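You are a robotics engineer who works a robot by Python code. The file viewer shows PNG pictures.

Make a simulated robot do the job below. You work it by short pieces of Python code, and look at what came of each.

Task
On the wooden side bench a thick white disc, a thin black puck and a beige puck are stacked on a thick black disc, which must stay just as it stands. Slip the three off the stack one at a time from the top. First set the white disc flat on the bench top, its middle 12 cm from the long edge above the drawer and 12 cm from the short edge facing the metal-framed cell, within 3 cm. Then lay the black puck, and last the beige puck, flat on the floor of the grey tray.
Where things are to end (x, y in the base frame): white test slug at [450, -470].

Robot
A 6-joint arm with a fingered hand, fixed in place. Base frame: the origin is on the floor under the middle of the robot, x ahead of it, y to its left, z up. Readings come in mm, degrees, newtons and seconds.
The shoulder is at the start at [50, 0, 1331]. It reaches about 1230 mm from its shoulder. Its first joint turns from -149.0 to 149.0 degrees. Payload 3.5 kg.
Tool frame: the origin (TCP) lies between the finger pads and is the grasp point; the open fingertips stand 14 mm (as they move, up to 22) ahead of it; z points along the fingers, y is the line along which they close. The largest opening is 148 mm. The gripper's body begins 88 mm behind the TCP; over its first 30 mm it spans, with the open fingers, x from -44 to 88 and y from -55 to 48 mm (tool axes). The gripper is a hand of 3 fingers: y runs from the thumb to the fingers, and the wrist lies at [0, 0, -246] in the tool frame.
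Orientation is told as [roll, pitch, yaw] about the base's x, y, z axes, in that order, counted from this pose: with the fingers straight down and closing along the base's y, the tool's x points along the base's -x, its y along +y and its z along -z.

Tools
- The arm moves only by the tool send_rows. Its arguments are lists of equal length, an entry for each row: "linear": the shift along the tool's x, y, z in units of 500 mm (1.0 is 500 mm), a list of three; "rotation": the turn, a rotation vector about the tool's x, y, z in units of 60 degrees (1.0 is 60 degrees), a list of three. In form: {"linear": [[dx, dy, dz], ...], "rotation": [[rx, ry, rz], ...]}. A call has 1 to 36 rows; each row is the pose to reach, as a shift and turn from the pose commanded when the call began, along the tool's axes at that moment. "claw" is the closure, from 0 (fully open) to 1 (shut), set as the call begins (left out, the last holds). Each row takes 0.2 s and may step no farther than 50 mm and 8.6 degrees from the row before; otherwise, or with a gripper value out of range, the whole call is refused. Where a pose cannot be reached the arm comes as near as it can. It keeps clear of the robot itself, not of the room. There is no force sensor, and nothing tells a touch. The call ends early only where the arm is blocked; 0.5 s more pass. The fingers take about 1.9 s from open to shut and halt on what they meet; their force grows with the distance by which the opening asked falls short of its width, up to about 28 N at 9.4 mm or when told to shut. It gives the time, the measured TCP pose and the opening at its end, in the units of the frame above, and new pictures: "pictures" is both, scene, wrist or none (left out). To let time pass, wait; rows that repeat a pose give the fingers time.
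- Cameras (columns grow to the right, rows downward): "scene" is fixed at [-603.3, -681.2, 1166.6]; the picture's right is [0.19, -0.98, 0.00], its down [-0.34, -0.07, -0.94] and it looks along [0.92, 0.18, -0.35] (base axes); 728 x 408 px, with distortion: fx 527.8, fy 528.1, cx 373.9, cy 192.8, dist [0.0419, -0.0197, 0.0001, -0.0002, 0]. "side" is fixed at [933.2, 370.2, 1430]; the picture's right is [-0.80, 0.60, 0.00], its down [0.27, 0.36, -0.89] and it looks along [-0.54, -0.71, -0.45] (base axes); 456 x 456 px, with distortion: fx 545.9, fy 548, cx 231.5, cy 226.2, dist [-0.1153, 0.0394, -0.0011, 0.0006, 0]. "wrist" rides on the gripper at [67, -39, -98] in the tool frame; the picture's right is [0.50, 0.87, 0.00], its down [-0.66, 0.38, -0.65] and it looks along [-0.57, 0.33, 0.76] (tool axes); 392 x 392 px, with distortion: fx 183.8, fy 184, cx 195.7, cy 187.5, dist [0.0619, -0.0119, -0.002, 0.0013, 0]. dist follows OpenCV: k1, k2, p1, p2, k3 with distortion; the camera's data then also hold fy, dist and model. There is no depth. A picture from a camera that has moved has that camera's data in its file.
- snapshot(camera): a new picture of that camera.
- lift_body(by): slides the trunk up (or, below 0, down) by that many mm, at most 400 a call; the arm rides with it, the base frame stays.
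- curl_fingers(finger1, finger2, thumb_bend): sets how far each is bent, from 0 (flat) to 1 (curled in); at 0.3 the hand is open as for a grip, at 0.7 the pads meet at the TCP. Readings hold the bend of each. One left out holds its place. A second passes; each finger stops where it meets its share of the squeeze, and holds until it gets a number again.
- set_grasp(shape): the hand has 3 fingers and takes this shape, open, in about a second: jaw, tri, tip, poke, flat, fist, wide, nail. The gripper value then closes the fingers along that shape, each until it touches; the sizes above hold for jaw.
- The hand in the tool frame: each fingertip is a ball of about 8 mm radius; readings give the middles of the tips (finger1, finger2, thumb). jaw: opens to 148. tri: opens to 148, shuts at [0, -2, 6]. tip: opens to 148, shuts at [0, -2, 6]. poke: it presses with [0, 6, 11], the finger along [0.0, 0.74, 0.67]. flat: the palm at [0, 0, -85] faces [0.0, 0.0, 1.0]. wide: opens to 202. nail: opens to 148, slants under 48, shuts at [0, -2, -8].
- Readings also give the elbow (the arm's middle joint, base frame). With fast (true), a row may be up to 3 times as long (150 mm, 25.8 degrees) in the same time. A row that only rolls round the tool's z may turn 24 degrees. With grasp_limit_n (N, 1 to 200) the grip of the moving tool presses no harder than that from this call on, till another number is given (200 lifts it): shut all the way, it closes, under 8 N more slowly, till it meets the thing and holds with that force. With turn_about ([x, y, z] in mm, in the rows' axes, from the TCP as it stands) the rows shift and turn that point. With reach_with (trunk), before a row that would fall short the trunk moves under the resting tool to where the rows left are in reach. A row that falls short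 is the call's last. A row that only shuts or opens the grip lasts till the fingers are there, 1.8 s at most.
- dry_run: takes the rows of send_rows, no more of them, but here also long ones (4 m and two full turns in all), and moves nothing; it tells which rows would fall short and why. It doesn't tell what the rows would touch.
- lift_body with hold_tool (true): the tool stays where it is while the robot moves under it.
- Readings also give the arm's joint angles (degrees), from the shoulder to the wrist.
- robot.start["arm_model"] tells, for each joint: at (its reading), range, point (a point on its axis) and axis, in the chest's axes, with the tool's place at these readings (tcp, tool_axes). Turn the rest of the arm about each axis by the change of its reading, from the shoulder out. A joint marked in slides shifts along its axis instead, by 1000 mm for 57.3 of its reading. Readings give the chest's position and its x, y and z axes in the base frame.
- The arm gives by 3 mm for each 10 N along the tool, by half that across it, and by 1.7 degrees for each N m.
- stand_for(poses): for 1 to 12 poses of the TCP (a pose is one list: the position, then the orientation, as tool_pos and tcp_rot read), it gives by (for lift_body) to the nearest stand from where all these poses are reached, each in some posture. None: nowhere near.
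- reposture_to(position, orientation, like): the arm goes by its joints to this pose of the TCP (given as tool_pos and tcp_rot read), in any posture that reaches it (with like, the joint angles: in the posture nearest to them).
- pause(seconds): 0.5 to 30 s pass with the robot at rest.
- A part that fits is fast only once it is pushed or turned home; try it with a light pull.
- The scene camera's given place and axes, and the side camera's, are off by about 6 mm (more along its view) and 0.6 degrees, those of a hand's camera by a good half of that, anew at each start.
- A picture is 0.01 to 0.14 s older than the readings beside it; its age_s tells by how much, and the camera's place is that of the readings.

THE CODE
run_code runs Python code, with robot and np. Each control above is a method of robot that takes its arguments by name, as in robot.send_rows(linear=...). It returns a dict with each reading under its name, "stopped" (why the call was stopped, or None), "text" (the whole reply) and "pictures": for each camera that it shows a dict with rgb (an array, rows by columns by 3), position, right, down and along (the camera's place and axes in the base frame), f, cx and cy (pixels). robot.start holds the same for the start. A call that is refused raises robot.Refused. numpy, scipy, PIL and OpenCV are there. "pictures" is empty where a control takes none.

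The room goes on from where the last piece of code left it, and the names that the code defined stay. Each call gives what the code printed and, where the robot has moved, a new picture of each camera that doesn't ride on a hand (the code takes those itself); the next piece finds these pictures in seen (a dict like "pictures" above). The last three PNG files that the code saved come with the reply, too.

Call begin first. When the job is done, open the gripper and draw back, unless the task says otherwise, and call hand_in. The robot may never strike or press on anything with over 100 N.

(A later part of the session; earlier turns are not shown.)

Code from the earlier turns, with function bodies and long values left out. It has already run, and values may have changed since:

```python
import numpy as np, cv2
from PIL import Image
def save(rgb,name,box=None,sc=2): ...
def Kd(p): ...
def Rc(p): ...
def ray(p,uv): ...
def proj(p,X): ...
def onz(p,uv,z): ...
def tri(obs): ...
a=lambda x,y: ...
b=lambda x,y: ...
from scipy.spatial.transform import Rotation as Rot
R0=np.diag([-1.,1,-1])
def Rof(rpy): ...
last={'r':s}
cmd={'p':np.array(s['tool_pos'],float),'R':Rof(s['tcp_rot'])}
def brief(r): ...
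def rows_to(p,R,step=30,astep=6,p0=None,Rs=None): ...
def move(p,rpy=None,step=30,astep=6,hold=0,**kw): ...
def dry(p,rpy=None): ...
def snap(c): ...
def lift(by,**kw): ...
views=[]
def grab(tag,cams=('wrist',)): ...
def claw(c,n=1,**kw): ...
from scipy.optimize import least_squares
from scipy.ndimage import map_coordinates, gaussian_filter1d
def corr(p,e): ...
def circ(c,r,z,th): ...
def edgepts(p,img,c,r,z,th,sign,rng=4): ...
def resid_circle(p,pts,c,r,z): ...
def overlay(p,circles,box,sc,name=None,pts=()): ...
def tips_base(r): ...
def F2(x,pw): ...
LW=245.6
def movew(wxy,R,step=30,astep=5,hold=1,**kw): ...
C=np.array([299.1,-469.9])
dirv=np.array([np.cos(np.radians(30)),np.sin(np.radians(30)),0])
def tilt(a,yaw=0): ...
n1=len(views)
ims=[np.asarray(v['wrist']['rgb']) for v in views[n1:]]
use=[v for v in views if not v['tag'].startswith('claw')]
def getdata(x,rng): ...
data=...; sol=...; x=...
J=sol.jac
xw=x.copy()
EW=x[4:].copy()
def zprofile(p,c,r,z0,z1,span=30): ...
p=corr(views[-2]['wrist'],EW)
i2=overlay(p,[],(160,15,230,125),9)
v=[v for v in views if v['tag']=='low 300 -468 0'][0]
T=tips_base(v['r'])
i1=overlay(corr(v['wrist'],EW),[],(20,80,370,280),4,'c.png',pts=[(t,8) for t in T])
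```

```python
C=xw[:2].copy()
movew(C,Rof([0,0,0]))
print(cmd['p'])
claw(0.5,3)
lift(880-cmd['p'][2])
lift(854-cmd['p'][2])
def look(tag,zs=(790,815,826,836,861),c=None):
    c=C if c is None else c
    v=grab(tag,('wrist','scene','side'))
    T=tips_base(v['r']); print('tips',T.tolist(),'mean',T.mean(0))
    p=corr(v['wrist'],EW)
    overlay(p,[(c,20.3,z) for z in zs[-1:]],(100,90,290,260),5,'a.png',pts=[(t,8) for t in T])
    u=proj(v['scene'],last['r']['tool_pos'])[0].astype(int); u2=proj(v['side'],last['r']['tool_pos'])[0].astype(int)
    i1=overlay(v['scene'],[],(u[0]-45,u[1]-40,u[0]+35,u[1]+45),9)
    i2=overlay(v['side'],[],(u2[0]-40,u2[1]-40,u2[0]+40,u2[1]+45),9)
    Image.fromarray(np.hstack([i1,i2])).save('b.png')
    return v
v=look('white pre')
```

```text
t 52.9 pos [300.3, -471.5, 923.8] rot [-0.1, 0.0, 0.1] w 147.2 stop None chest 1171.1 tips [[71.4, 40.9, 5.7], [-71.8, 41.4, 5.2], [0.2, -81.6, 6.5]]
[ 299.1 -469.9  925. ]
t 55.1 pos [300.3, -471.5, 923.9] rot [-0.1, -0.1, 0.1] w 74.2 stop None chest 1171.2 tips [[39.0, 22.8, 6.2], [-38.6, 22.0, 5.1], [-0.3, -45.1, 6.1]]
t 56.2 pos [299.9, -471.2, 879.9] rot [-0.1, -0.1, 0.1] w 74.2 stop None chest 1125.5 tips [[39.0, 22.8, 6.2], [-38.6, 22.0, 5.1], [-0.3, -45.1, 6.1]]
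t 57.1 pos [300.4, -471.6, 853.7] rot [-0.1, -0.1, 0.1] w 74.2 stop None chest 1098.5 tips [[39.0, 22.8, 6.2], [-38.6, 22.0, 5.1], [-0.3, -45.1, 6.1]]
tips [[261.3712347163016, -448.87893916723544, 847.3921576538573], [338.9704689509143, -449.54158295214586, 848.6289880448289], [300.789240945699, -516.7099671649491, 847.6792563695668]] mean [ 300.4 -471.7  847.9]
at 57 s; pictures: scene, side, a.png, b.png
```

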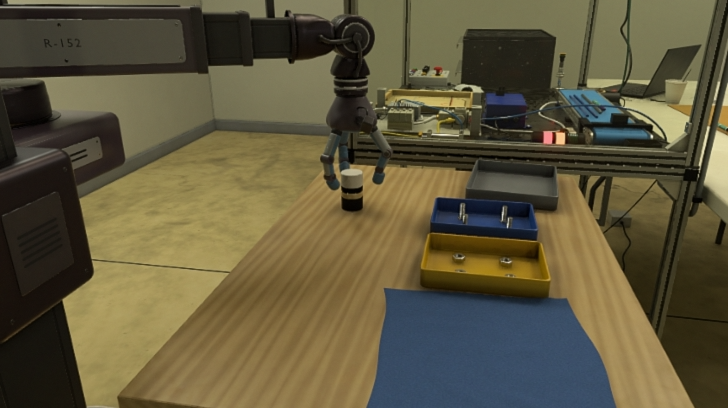

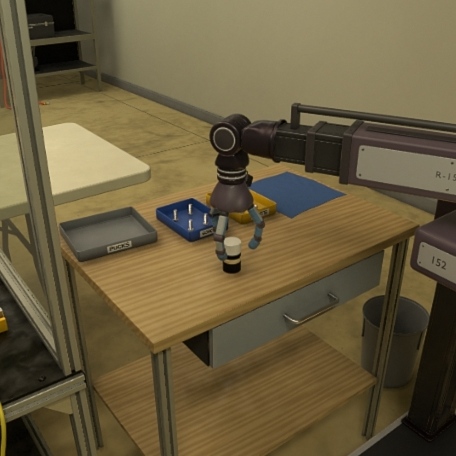

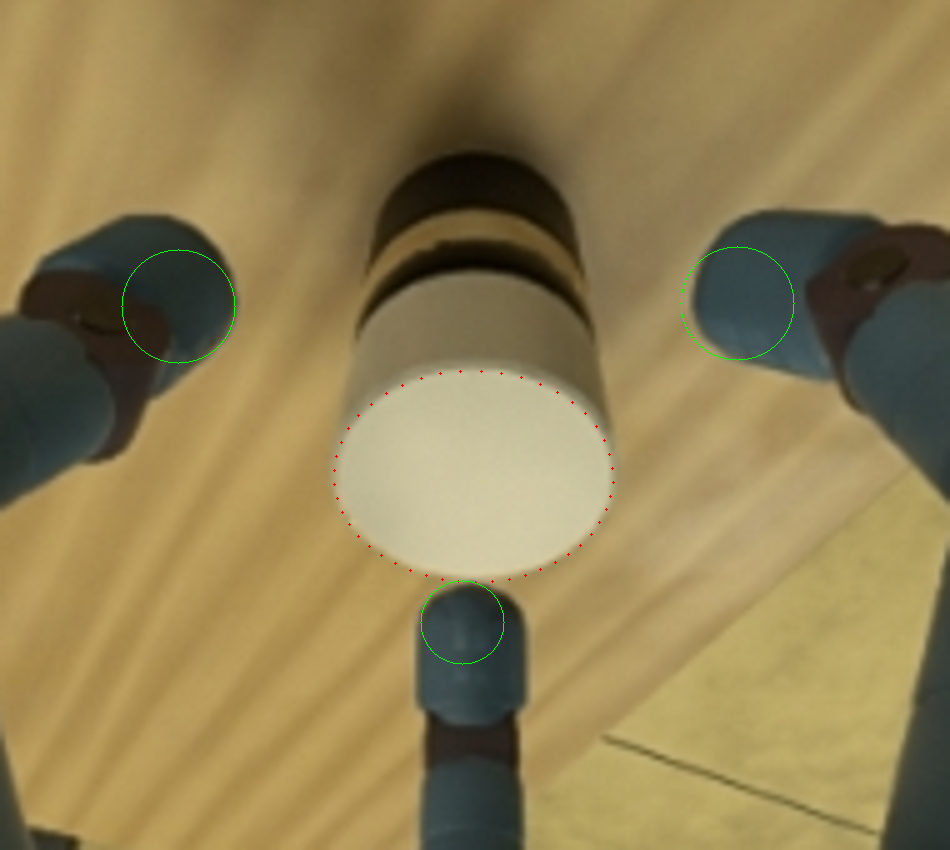

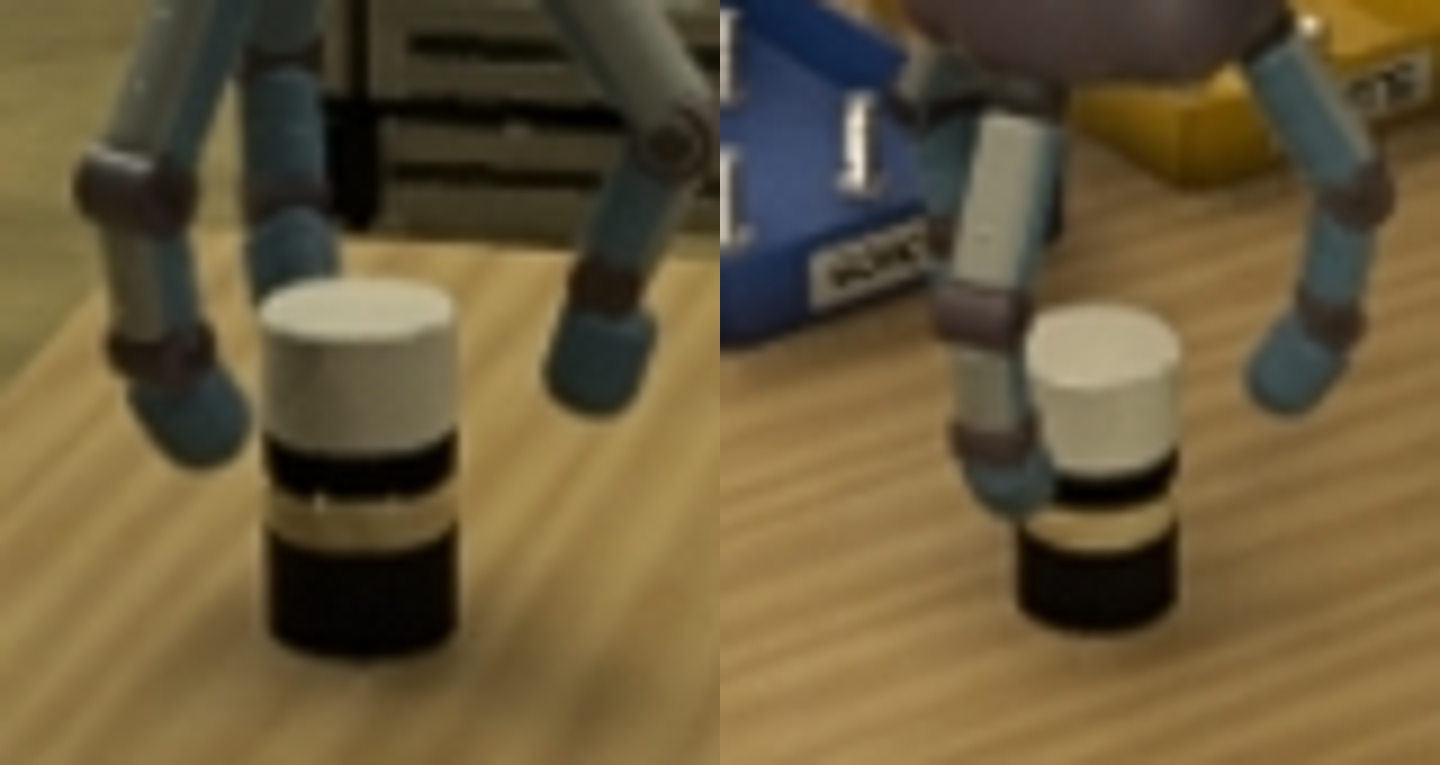

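```python
def nudge(d):
    return move(cmd['p']+np.array([d[0],d[1],0]),hold=2)
nudge(C-np.array(last['r']['tool_pos'][:2]))
claw(0.66,4,grasp_limit_n=7)
v=look('white pre2')
```

```text
t 57.7 pos [299.0, -469.5, 854.9] rot [-0.1, -0.1, 0.1] w 74.2 stop None chest 1098.9 tips [[39.0, 22.8, 6.2], [-38.6, 22.0, 5.1], [-0.3, -45.1, 6.1]]
t 59.3 pos [299.1, -469.5, 854.9] rot [-0.1, -0.1, 0.1] w 49.0 stop None chest 1098.9 tips [[27.9, 16.0, 6.0], [-29.4, 15.8, 5.6], [-0.5, -32.1, 5.8]]
tips [[271.1826987308381, -453.55919691816183, 848.8233984042962], [328.48217329345385, -453.6584922351283, 849.3237535663353], [299.6660661916638, -501.60913494705426, 849.1569152871897]] mean [ 299.8 -469.6  849.1]
at 59 s; pictures: scene, side, a.png, b.png
```

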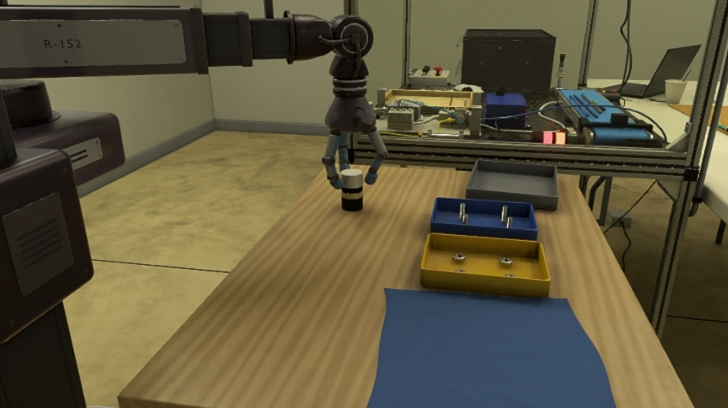

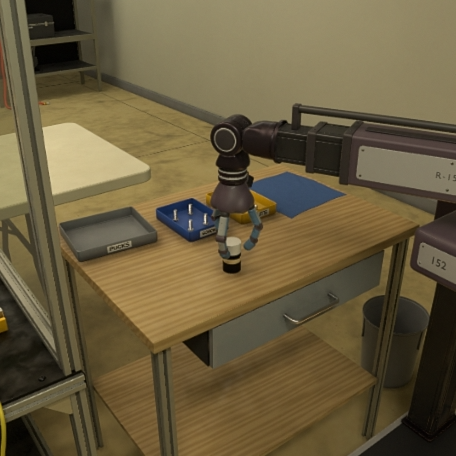

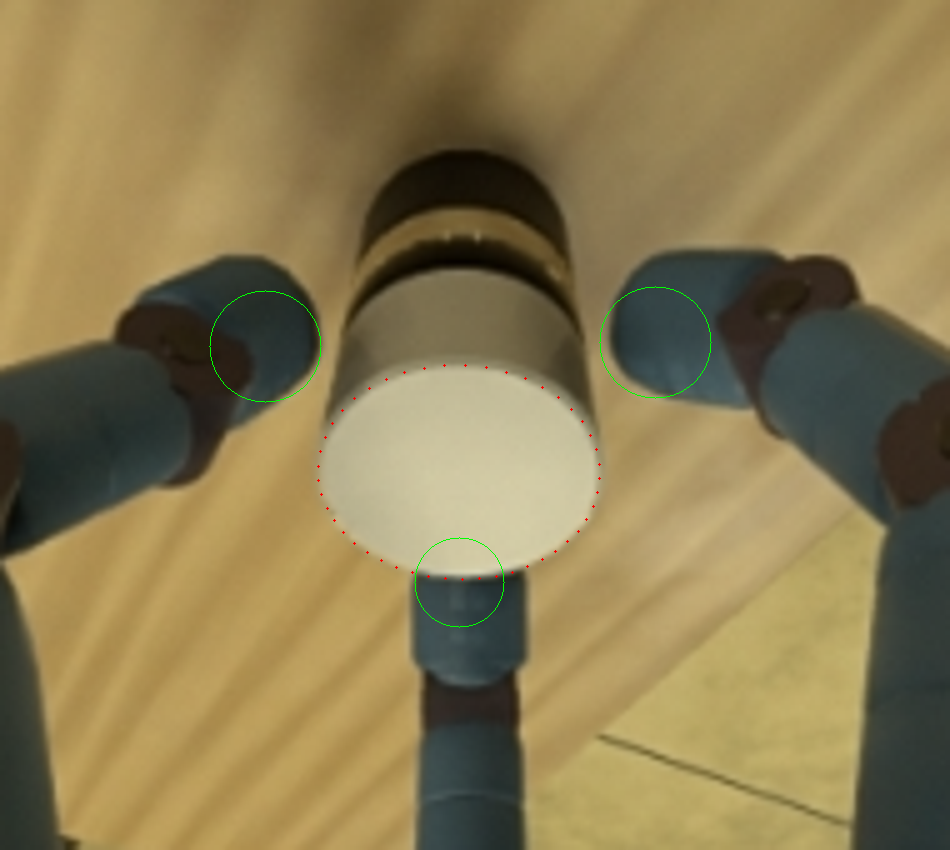

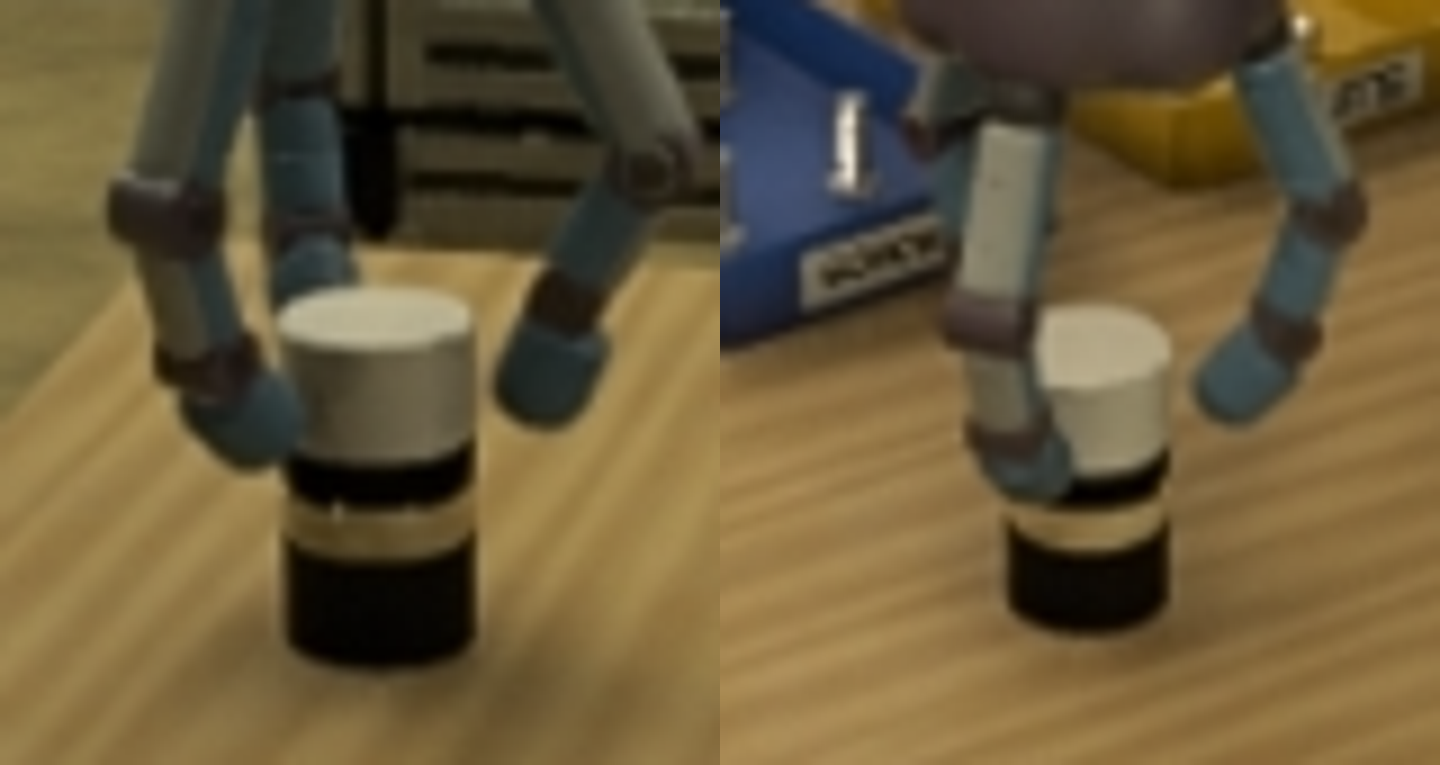

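```python
r=claw(1.0,8,grasp_limit_n=7)
print(r['text'])
v=look('white grip')
```

```text
t 61.7 pos [299.1, -469.5, 854.9] rot [-0.1, -0.1, 0.1] w 35.6 stop None chest 1098.9 tips [[22.0, 13.0, 6.2], [-23.5, 13.7, 6.9], [0.1, -25.4, 5.9]]
time_s: 61.7
tool_pos: [299.1, -469.5, 854.9]
tcp_rot: [-0.1, -0.1, 0.1]
width: 35.6
shape: jaw
bend: [0.6, 0.6, 0.61]
fingertips: [[22.0, 13.0, 6.2], [-23.5, 13.7, 6.9], [0.1, -25.4, 5.9]]
joint angles: [62.0, 0.0, 2.7, 2.5, 0.1, -89.8, -152.0]
elbow: [252.5, -380.8, 1097.4]
joints allow a turn about the tool's z of: [320.0, -20.0]
trunk travel left (down, up): [-615.0, 355.0]
chest position: [-1.0, -0.4, 1098.9]
chest axes: [[1.0, 0.0, 0.0], [0.0, 1.0, 0.0], [0.0, 0.0, 1.0]]
tips [[277.0882572708961, -456.54923882983155, 848.6389324280121], [322.58812293288634, -455.77104823441215, 848.0171252729849], [299.0545695833628, -494.9103767441583, 849.0441747125462]] mean [ 299.6 -469.1  848.6]
at 62 s; pictures: scene, side, a.png, b.png
```

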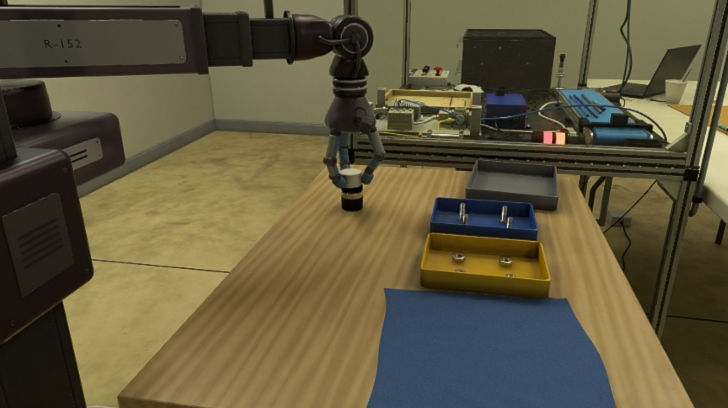

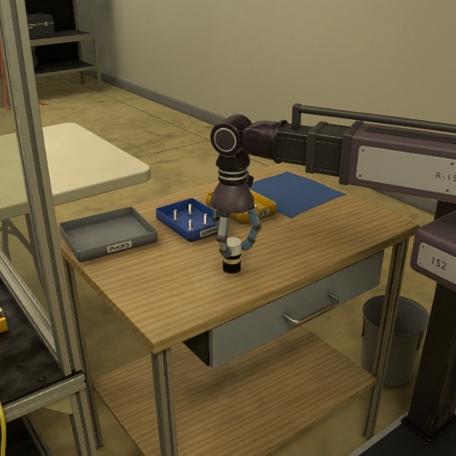

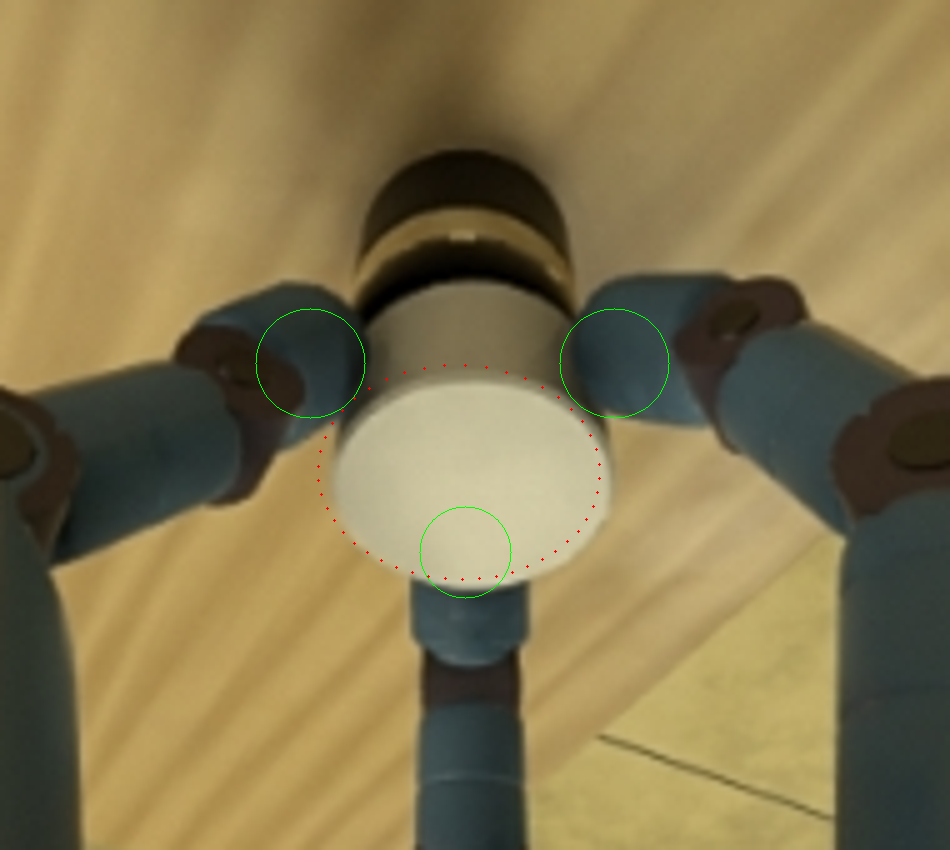

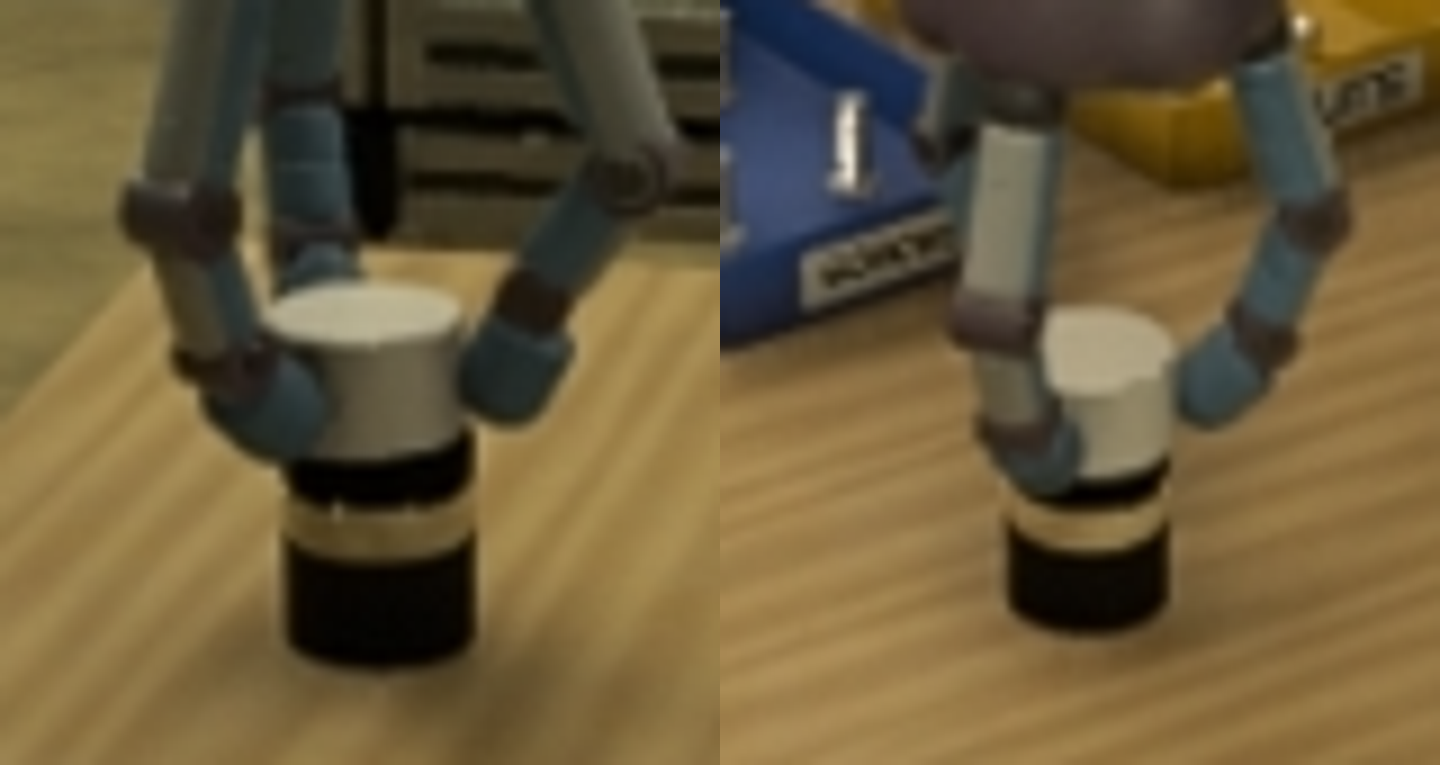

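```python
lift(6)
v=look('white up6')
Image.open('b.png').save('c.png')
lift(34)
v=look('white up40')
```

```text
t 62.5 pos [300.6, -468.8, 860.3] rot [-0.1, -0.1, 0.1] w 35.6 stop None chest 1106.0 tips [[22.0, 13.0, 6.2], [-23.5, 13.7, 6.9], [0.1, -25.4, 5.9]]
tips [[278.5882572708961, -455.84923882983156, 854.0389324280121], [324.08812293288634, -455.07104823441216, 853.4171252729849], [300.5545695833628, -494.21037674415834, 854.4441747125462]] mean [ 301.1 -468.4  854. ]
t 63.4 pos [300.6, -470.1, 894.8] rot [-0.1, -0.1, 0.1] w 35.6 stop None chest 1139.7 tips [[22.0, 13.0, 6.2], [-23.5, 13.7, 6.9], [0.1, -25.4, 5.9]]
tips [[278.5882572708961, -457.1492388298316, 888.5389324280121], [324.08812293288634, -456.37104823441217, 887.9171252729849], [300.5545695833628, -495.51037674415835, 888.9441747125462]] mean [ 301.1 -469.7  888.5]
at 63 s; pictures: scene, side, c.png, a.png, b.png
```

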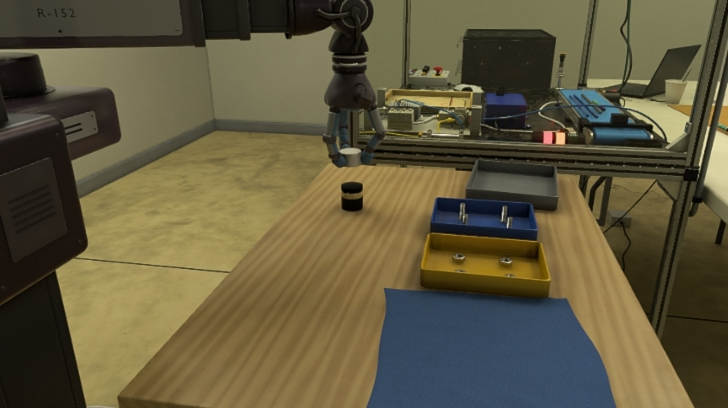

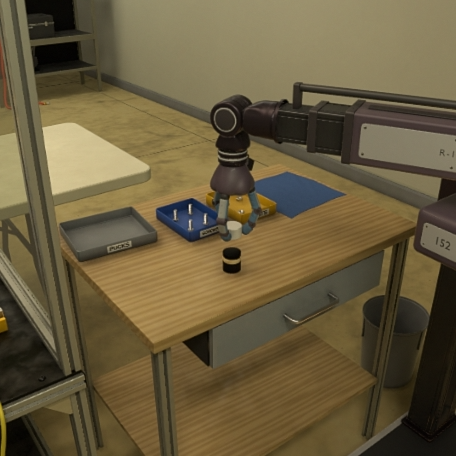

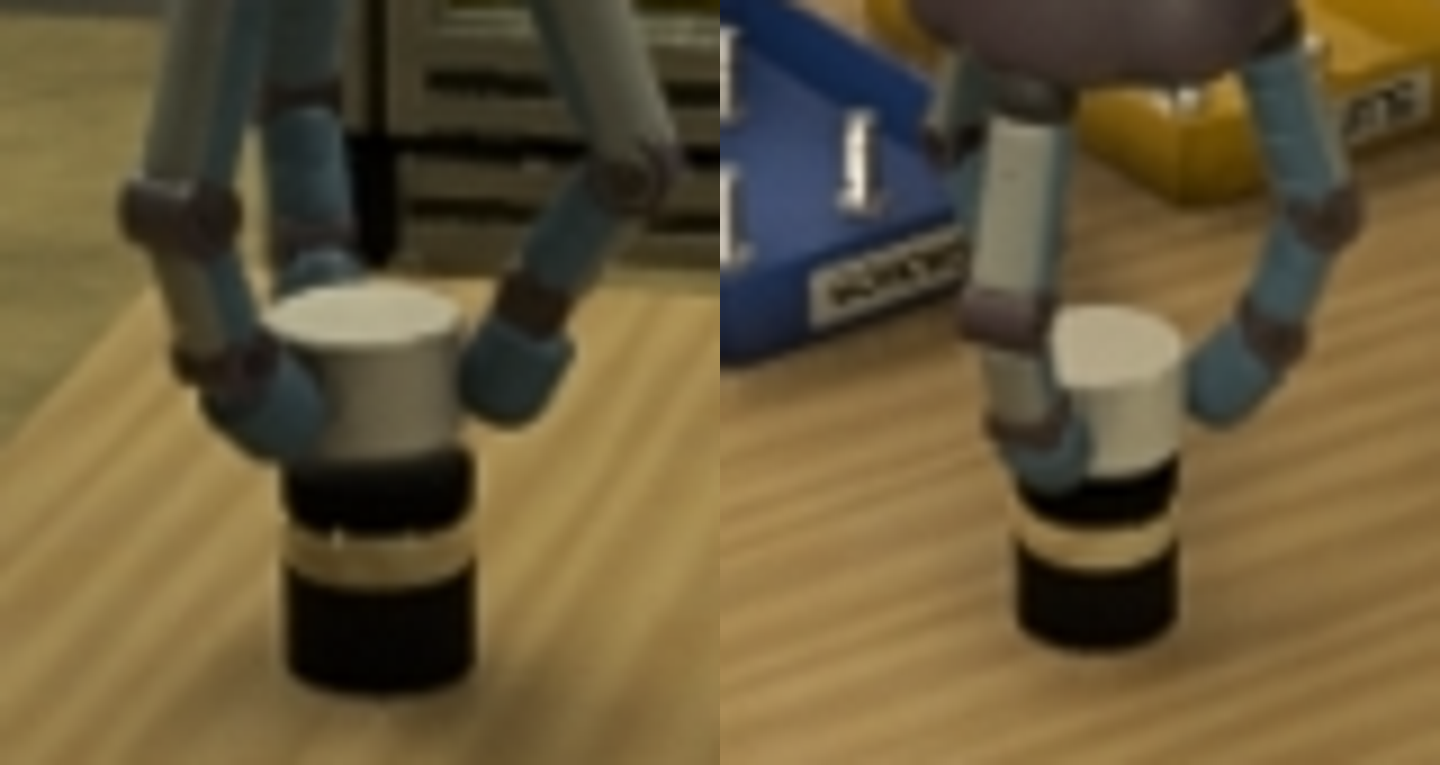

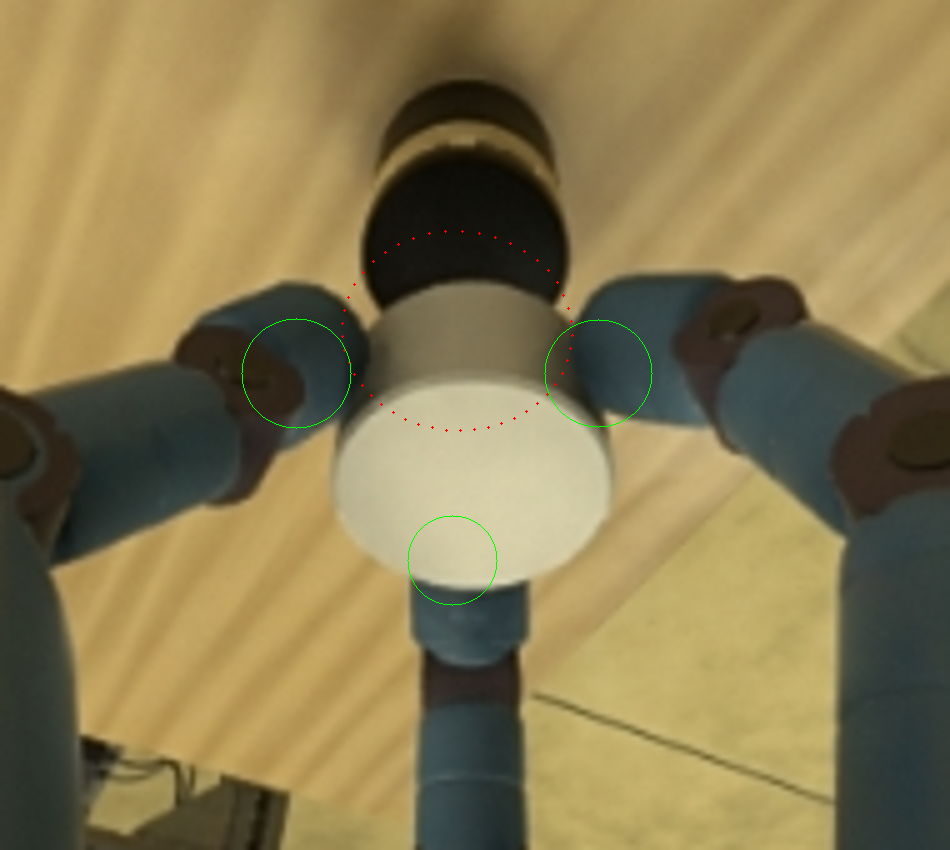

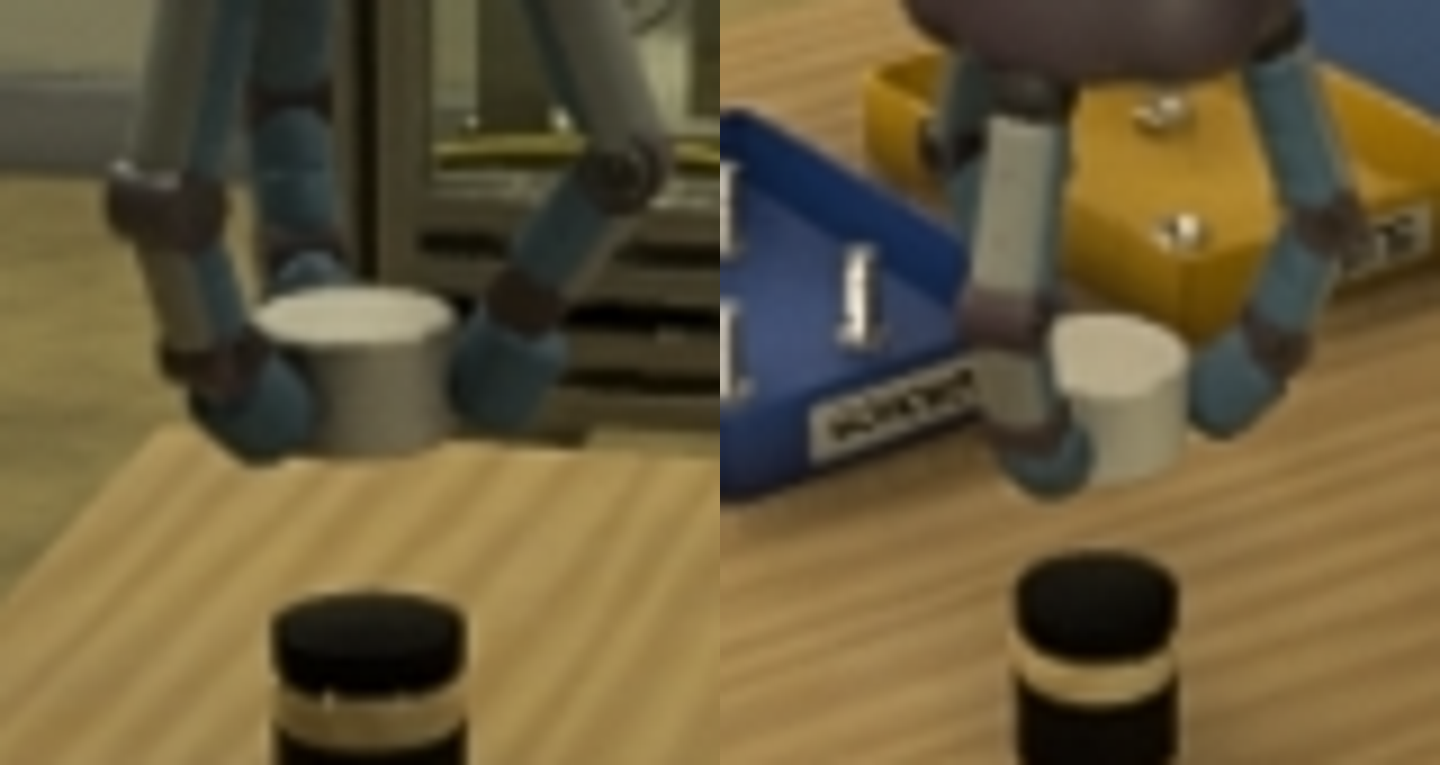

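```python
# wrist camera in the tool frame
Ps=[];Rs_=[]
for v in views:
    R=Rof(v['r']['tcp_rot']);p=v['wrist']
    Ps.append(R.T@(p['position']-np.array(v['r']['tool_pos'])));Rs_.append(Rc(p)@R)
Pt=np.mean(Ps,0);Rt=Rot.from_matrix(np.array(Rs_)).mean().as_matrix()
print(Pt,np.std(Ps,0),np.round(Rt,3).tolist())
def camtool(p):
    # camera in a frame at the TCP, with base-like axes (yaw 0, z up)
    q=dict(p); q['position']=R0@Pt; q['right'],q['down'],q['along']=Rt@R0.T
    return corr(q,EW)
def fit_rim(p,c,r,z,sign,a_c=0,span=90,chan=2,rng=(5,3,2),free='xyz'):
    img=np.asarray(p['rgb']).astype(float); img=img[:,:,chan] if chan is not None else img.mean(2)
    x=np.array([c[0],c[1],z,r],float); idx=[i for i,k in enumerate('xyzr') if k in free]
    for g in rng:
        dv=x[:2]-p['position'][:2]; a0=np.arctan2(dv[1],dv[0])
        P=edgepts(p,img,x[:2],x[3],x[2],a0+np.radians(a_c+np.linspace(-span,span,31)),sign,g)
        def f(y):
            xx=x.copy();xx[idx]=y; return resid_circle(p,P,xx[:2],xx[3],xx[2])
        so=least_squares(f,x[idx],loss='soft_l1',f_scale=.3); x[idx]=so.x
    return x,len(P),round(float(np.std(so.fun)),2)
for v in views[-5:]:
    print(v['tag'],fit_rim(camtool(v['wrist']),(0,1),20.3,6.3,-1,span=100,free='xy'),fit_rim(camtool(v['wrist']),(0,1),20.3,6.3,-1,span=100,free='xyz'))
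# bench corner from earlier wrist views
for tag,uv in (('400 high',(500/2.5-.3,422/2.5-.3)),('305 high',(459/2.5-.3,478/2.5-.3)),('305 965',(449/2.5-.3,561/2.5-.3))):
    v=[v for v in views if v['tag']==tag][0]; print(tag,onz(corr(v['wrist'],EW),uv,790.5))
v=[v for v in views if v['tag']=='305 965'][0];p=corr(v['wrist'],EW)
for uv in((920,2),(705,263),(205,484),(8,418)): print(onz(p,(uv[0]/2.5-.3,uv[1]/2.5-.3),790.5))
move([449,-472.5,cmd['p'][2]],step=20,hold=1)
lift(-70)
v=look('white above target',zs=(790,),c=(450,-470))
```

```text
[ 67.5 -38.5 -98. ] [1.2 0.8 0.8] [[0.5, 0.866, 0.001], [-0.655, 0.379, -0.654], [-0.567, 0.327, 0.757]]
white pre (array([-1.1,  1.3,  6.3, 20.3]), 31, 0.53) (array([-0.6,  1.6,  5.7, 20.3]), 31, 0.51)
white pre2 (array([-0.4, -0.6,  6.3, 20.3]), 31, 0.25) (array([-0.1, -0.5,  6. , 20.3]), 31, 0.25)
white grip (array([ 1. ,  2.1,  6.3, 20.3]), 31, 0.21) (array([ 1.1,  2.2,  6.2, 20.3]), 31, 0.21)
white up6 (array([ 1. ,  2.2,  6.3, 20.3]), 31, 0.29) (array([ 1.7,  2.6,  5.6, 20.3]), 31, 0.28)
white up40 (array([ 1. ,  2.2,  6.3, 20.3]), 31, 0.3) (array([ 1.6,  2.6,  5.7, 20.3]), 31, 0.3)
400 high [ 563.6 -349.4  790.5]
305 high [ 562.  -349.6  790.5]
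305 965 [ 565.5 -354.2  790.5]
[ 129.6 -352.8  790.5]
[ 243.4 -350.5  790.5]
[ 571.9 -574.   790.5]
[ 570.5 -700.1  790.5]
t 65.9 pos [450.9, -474.6, 893.2] rot [-0.1, -0.1, 0.1] w 4.7 stop None chest 1139.3 tips [[8.3, 5.0, 6.3], [-11.4, 5.8, 5.7], [0.1, -9.6, 5.8]]
t 67.3 pos [450.0, -473.8, 825.3] rot [-0.1, -0.1, 0.1] w 0.0 stop None chest 1068.7 tips [[6.3, 3.8, 7.0], [-5.8, 4.6, 5.4], [0.2, -5.5, 5.9]]
tips [[443.70563711316464, -470.0232030639932, 818.2823935168036], [455.80140904010864, -469.1992994083489, 819.9021108555911], [449.8198985251111, -479.31061178973437, 819.4092681981282]] mean [ 449.8 -472.8  819.2]
at 67 s; pictures: scene, side, a.png, b.png
```

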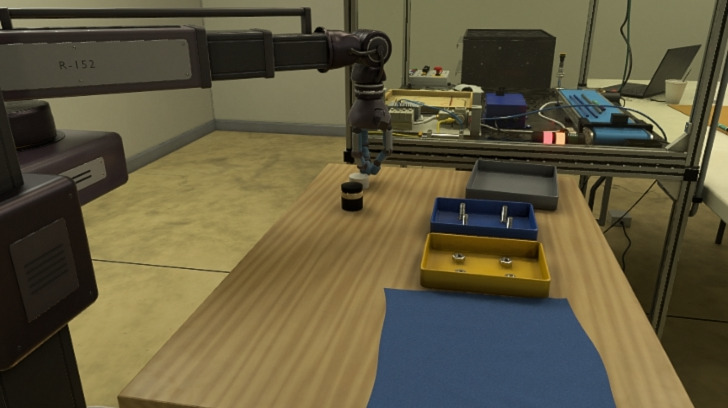

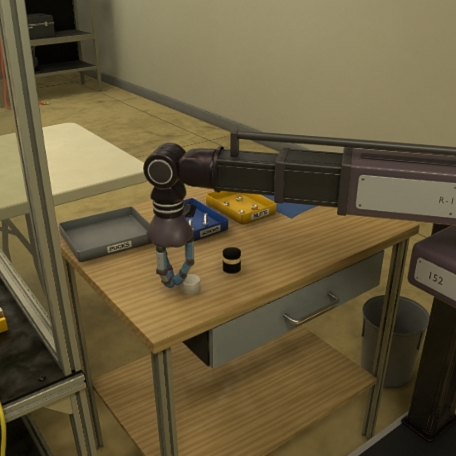

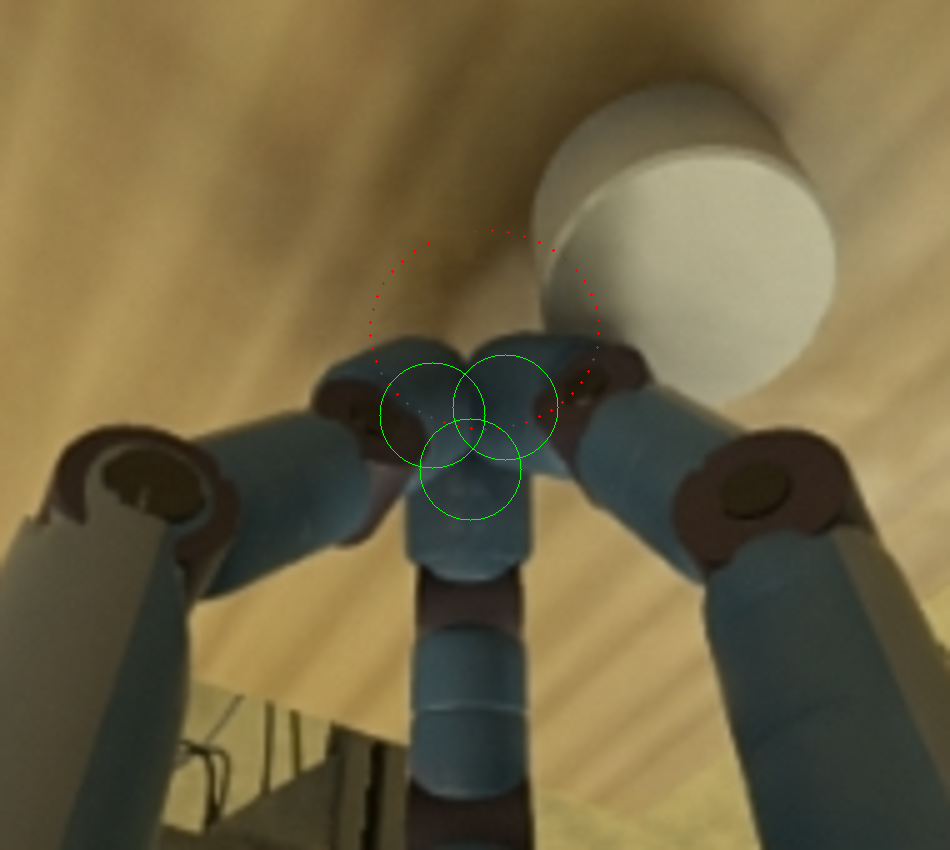

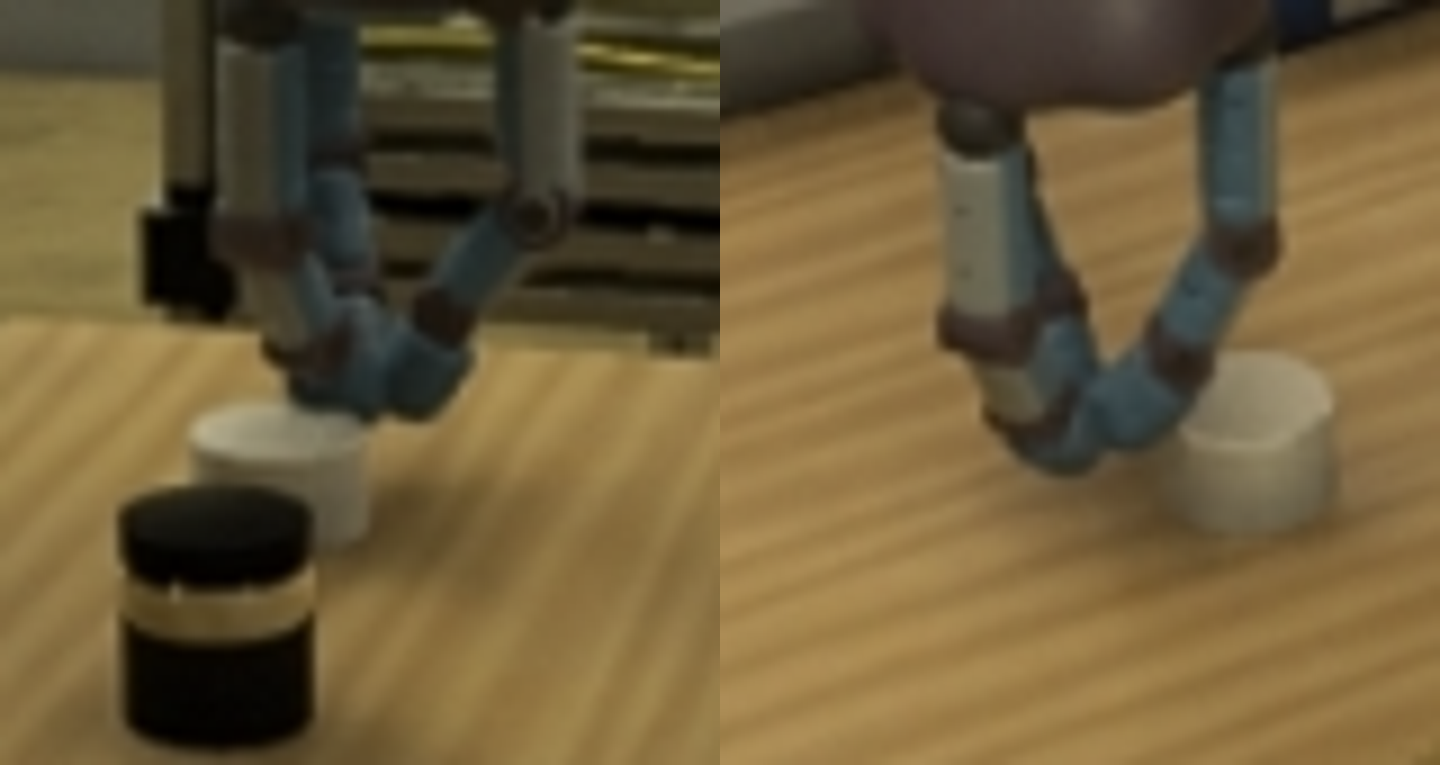

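```python
v=views[-1]
print(fit_rim(corr(v['wrist'],EW),(413,-452),20.3,815.5,-1,a_c=120,span=80,free='xy',rng=(8,4,2)))
lift(45)
r=robot.set_grasp(shape='tri'); last['r']=r; print(r['text'])
move([413,-452,cmd['p'][2]],hold=1)
v=look('white fallen',zs=(815.5,),c=(413,-452))
print(fit_rim(corr(v['wrist'],EW),(413,-452),20.3,815.5,-1,span=100,free='xy',rng=(8,4,2)))
save(v['wrist']['rgb'],'c.png',None,2.5)
```

```text
(array([ 416.2, -457.4,  815.5,   20.3]), 31, 0.58)
t 68.4 pos [451.1, -474.3, 868.4] rot [-0.1, -0.1, 0.1] w 0.0 stop None chest 1113.6 tips [[6.3, 3.8, 7.0], [-5.8, 4.6, 5.4], [0.2, -5.5, 5.9]]
time_s: 69.3
tool_pos: [451.1, -474.3, 868.1]
tcp_rot: [-0.1, -0.1, 0.1]
width: 138.2
shape: tri
bend: [0.33, 0.32, 0.33]
fingertips: [[66.4, 38.3, 8.3], [-67.6, 38.8, 7.4], [0.5, -77.7, 8.5]]
joint angles: [49.8, 0.0, 5.2, 5.1, 0.0, -89.8, -139.8]
elbow: [383.4, -395.8, 1110.7]
trunk travel left (down, up): [-630.0, 340.0]
chest position: [-0.5, -0.1, 1113.2]
chest axes: [[1.0, 0.0, 0.0], [0.0, 1.0, 0.0], [0.0, 0.0, 1.0]]
t 70.5 pos [414.8, -454.4, 869.1] rot [-0.1, -0.1, 0.1] w 147.1 stop None chest 1113.2 tips [[71.4, 41.8, 5.2], [-70.9, 41.0, 5.9], [-0.1, -81.7, 6.0]]
tips [[343.3364817317432, -412.73380321685704, 863.7024447801864], [485.6386659436822, -413.28666053165904, 863.2522033995397], [415.0528341492172, -536.1100307068605, 863.2427859201752]] mean [ 414.7 -454.   863.4]
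(array([ 416.6, -457.8,  815.5,   20.3]), 31, 0.09)
at 71 s; pictures: scene, side, a.png, b.png, c.png
```

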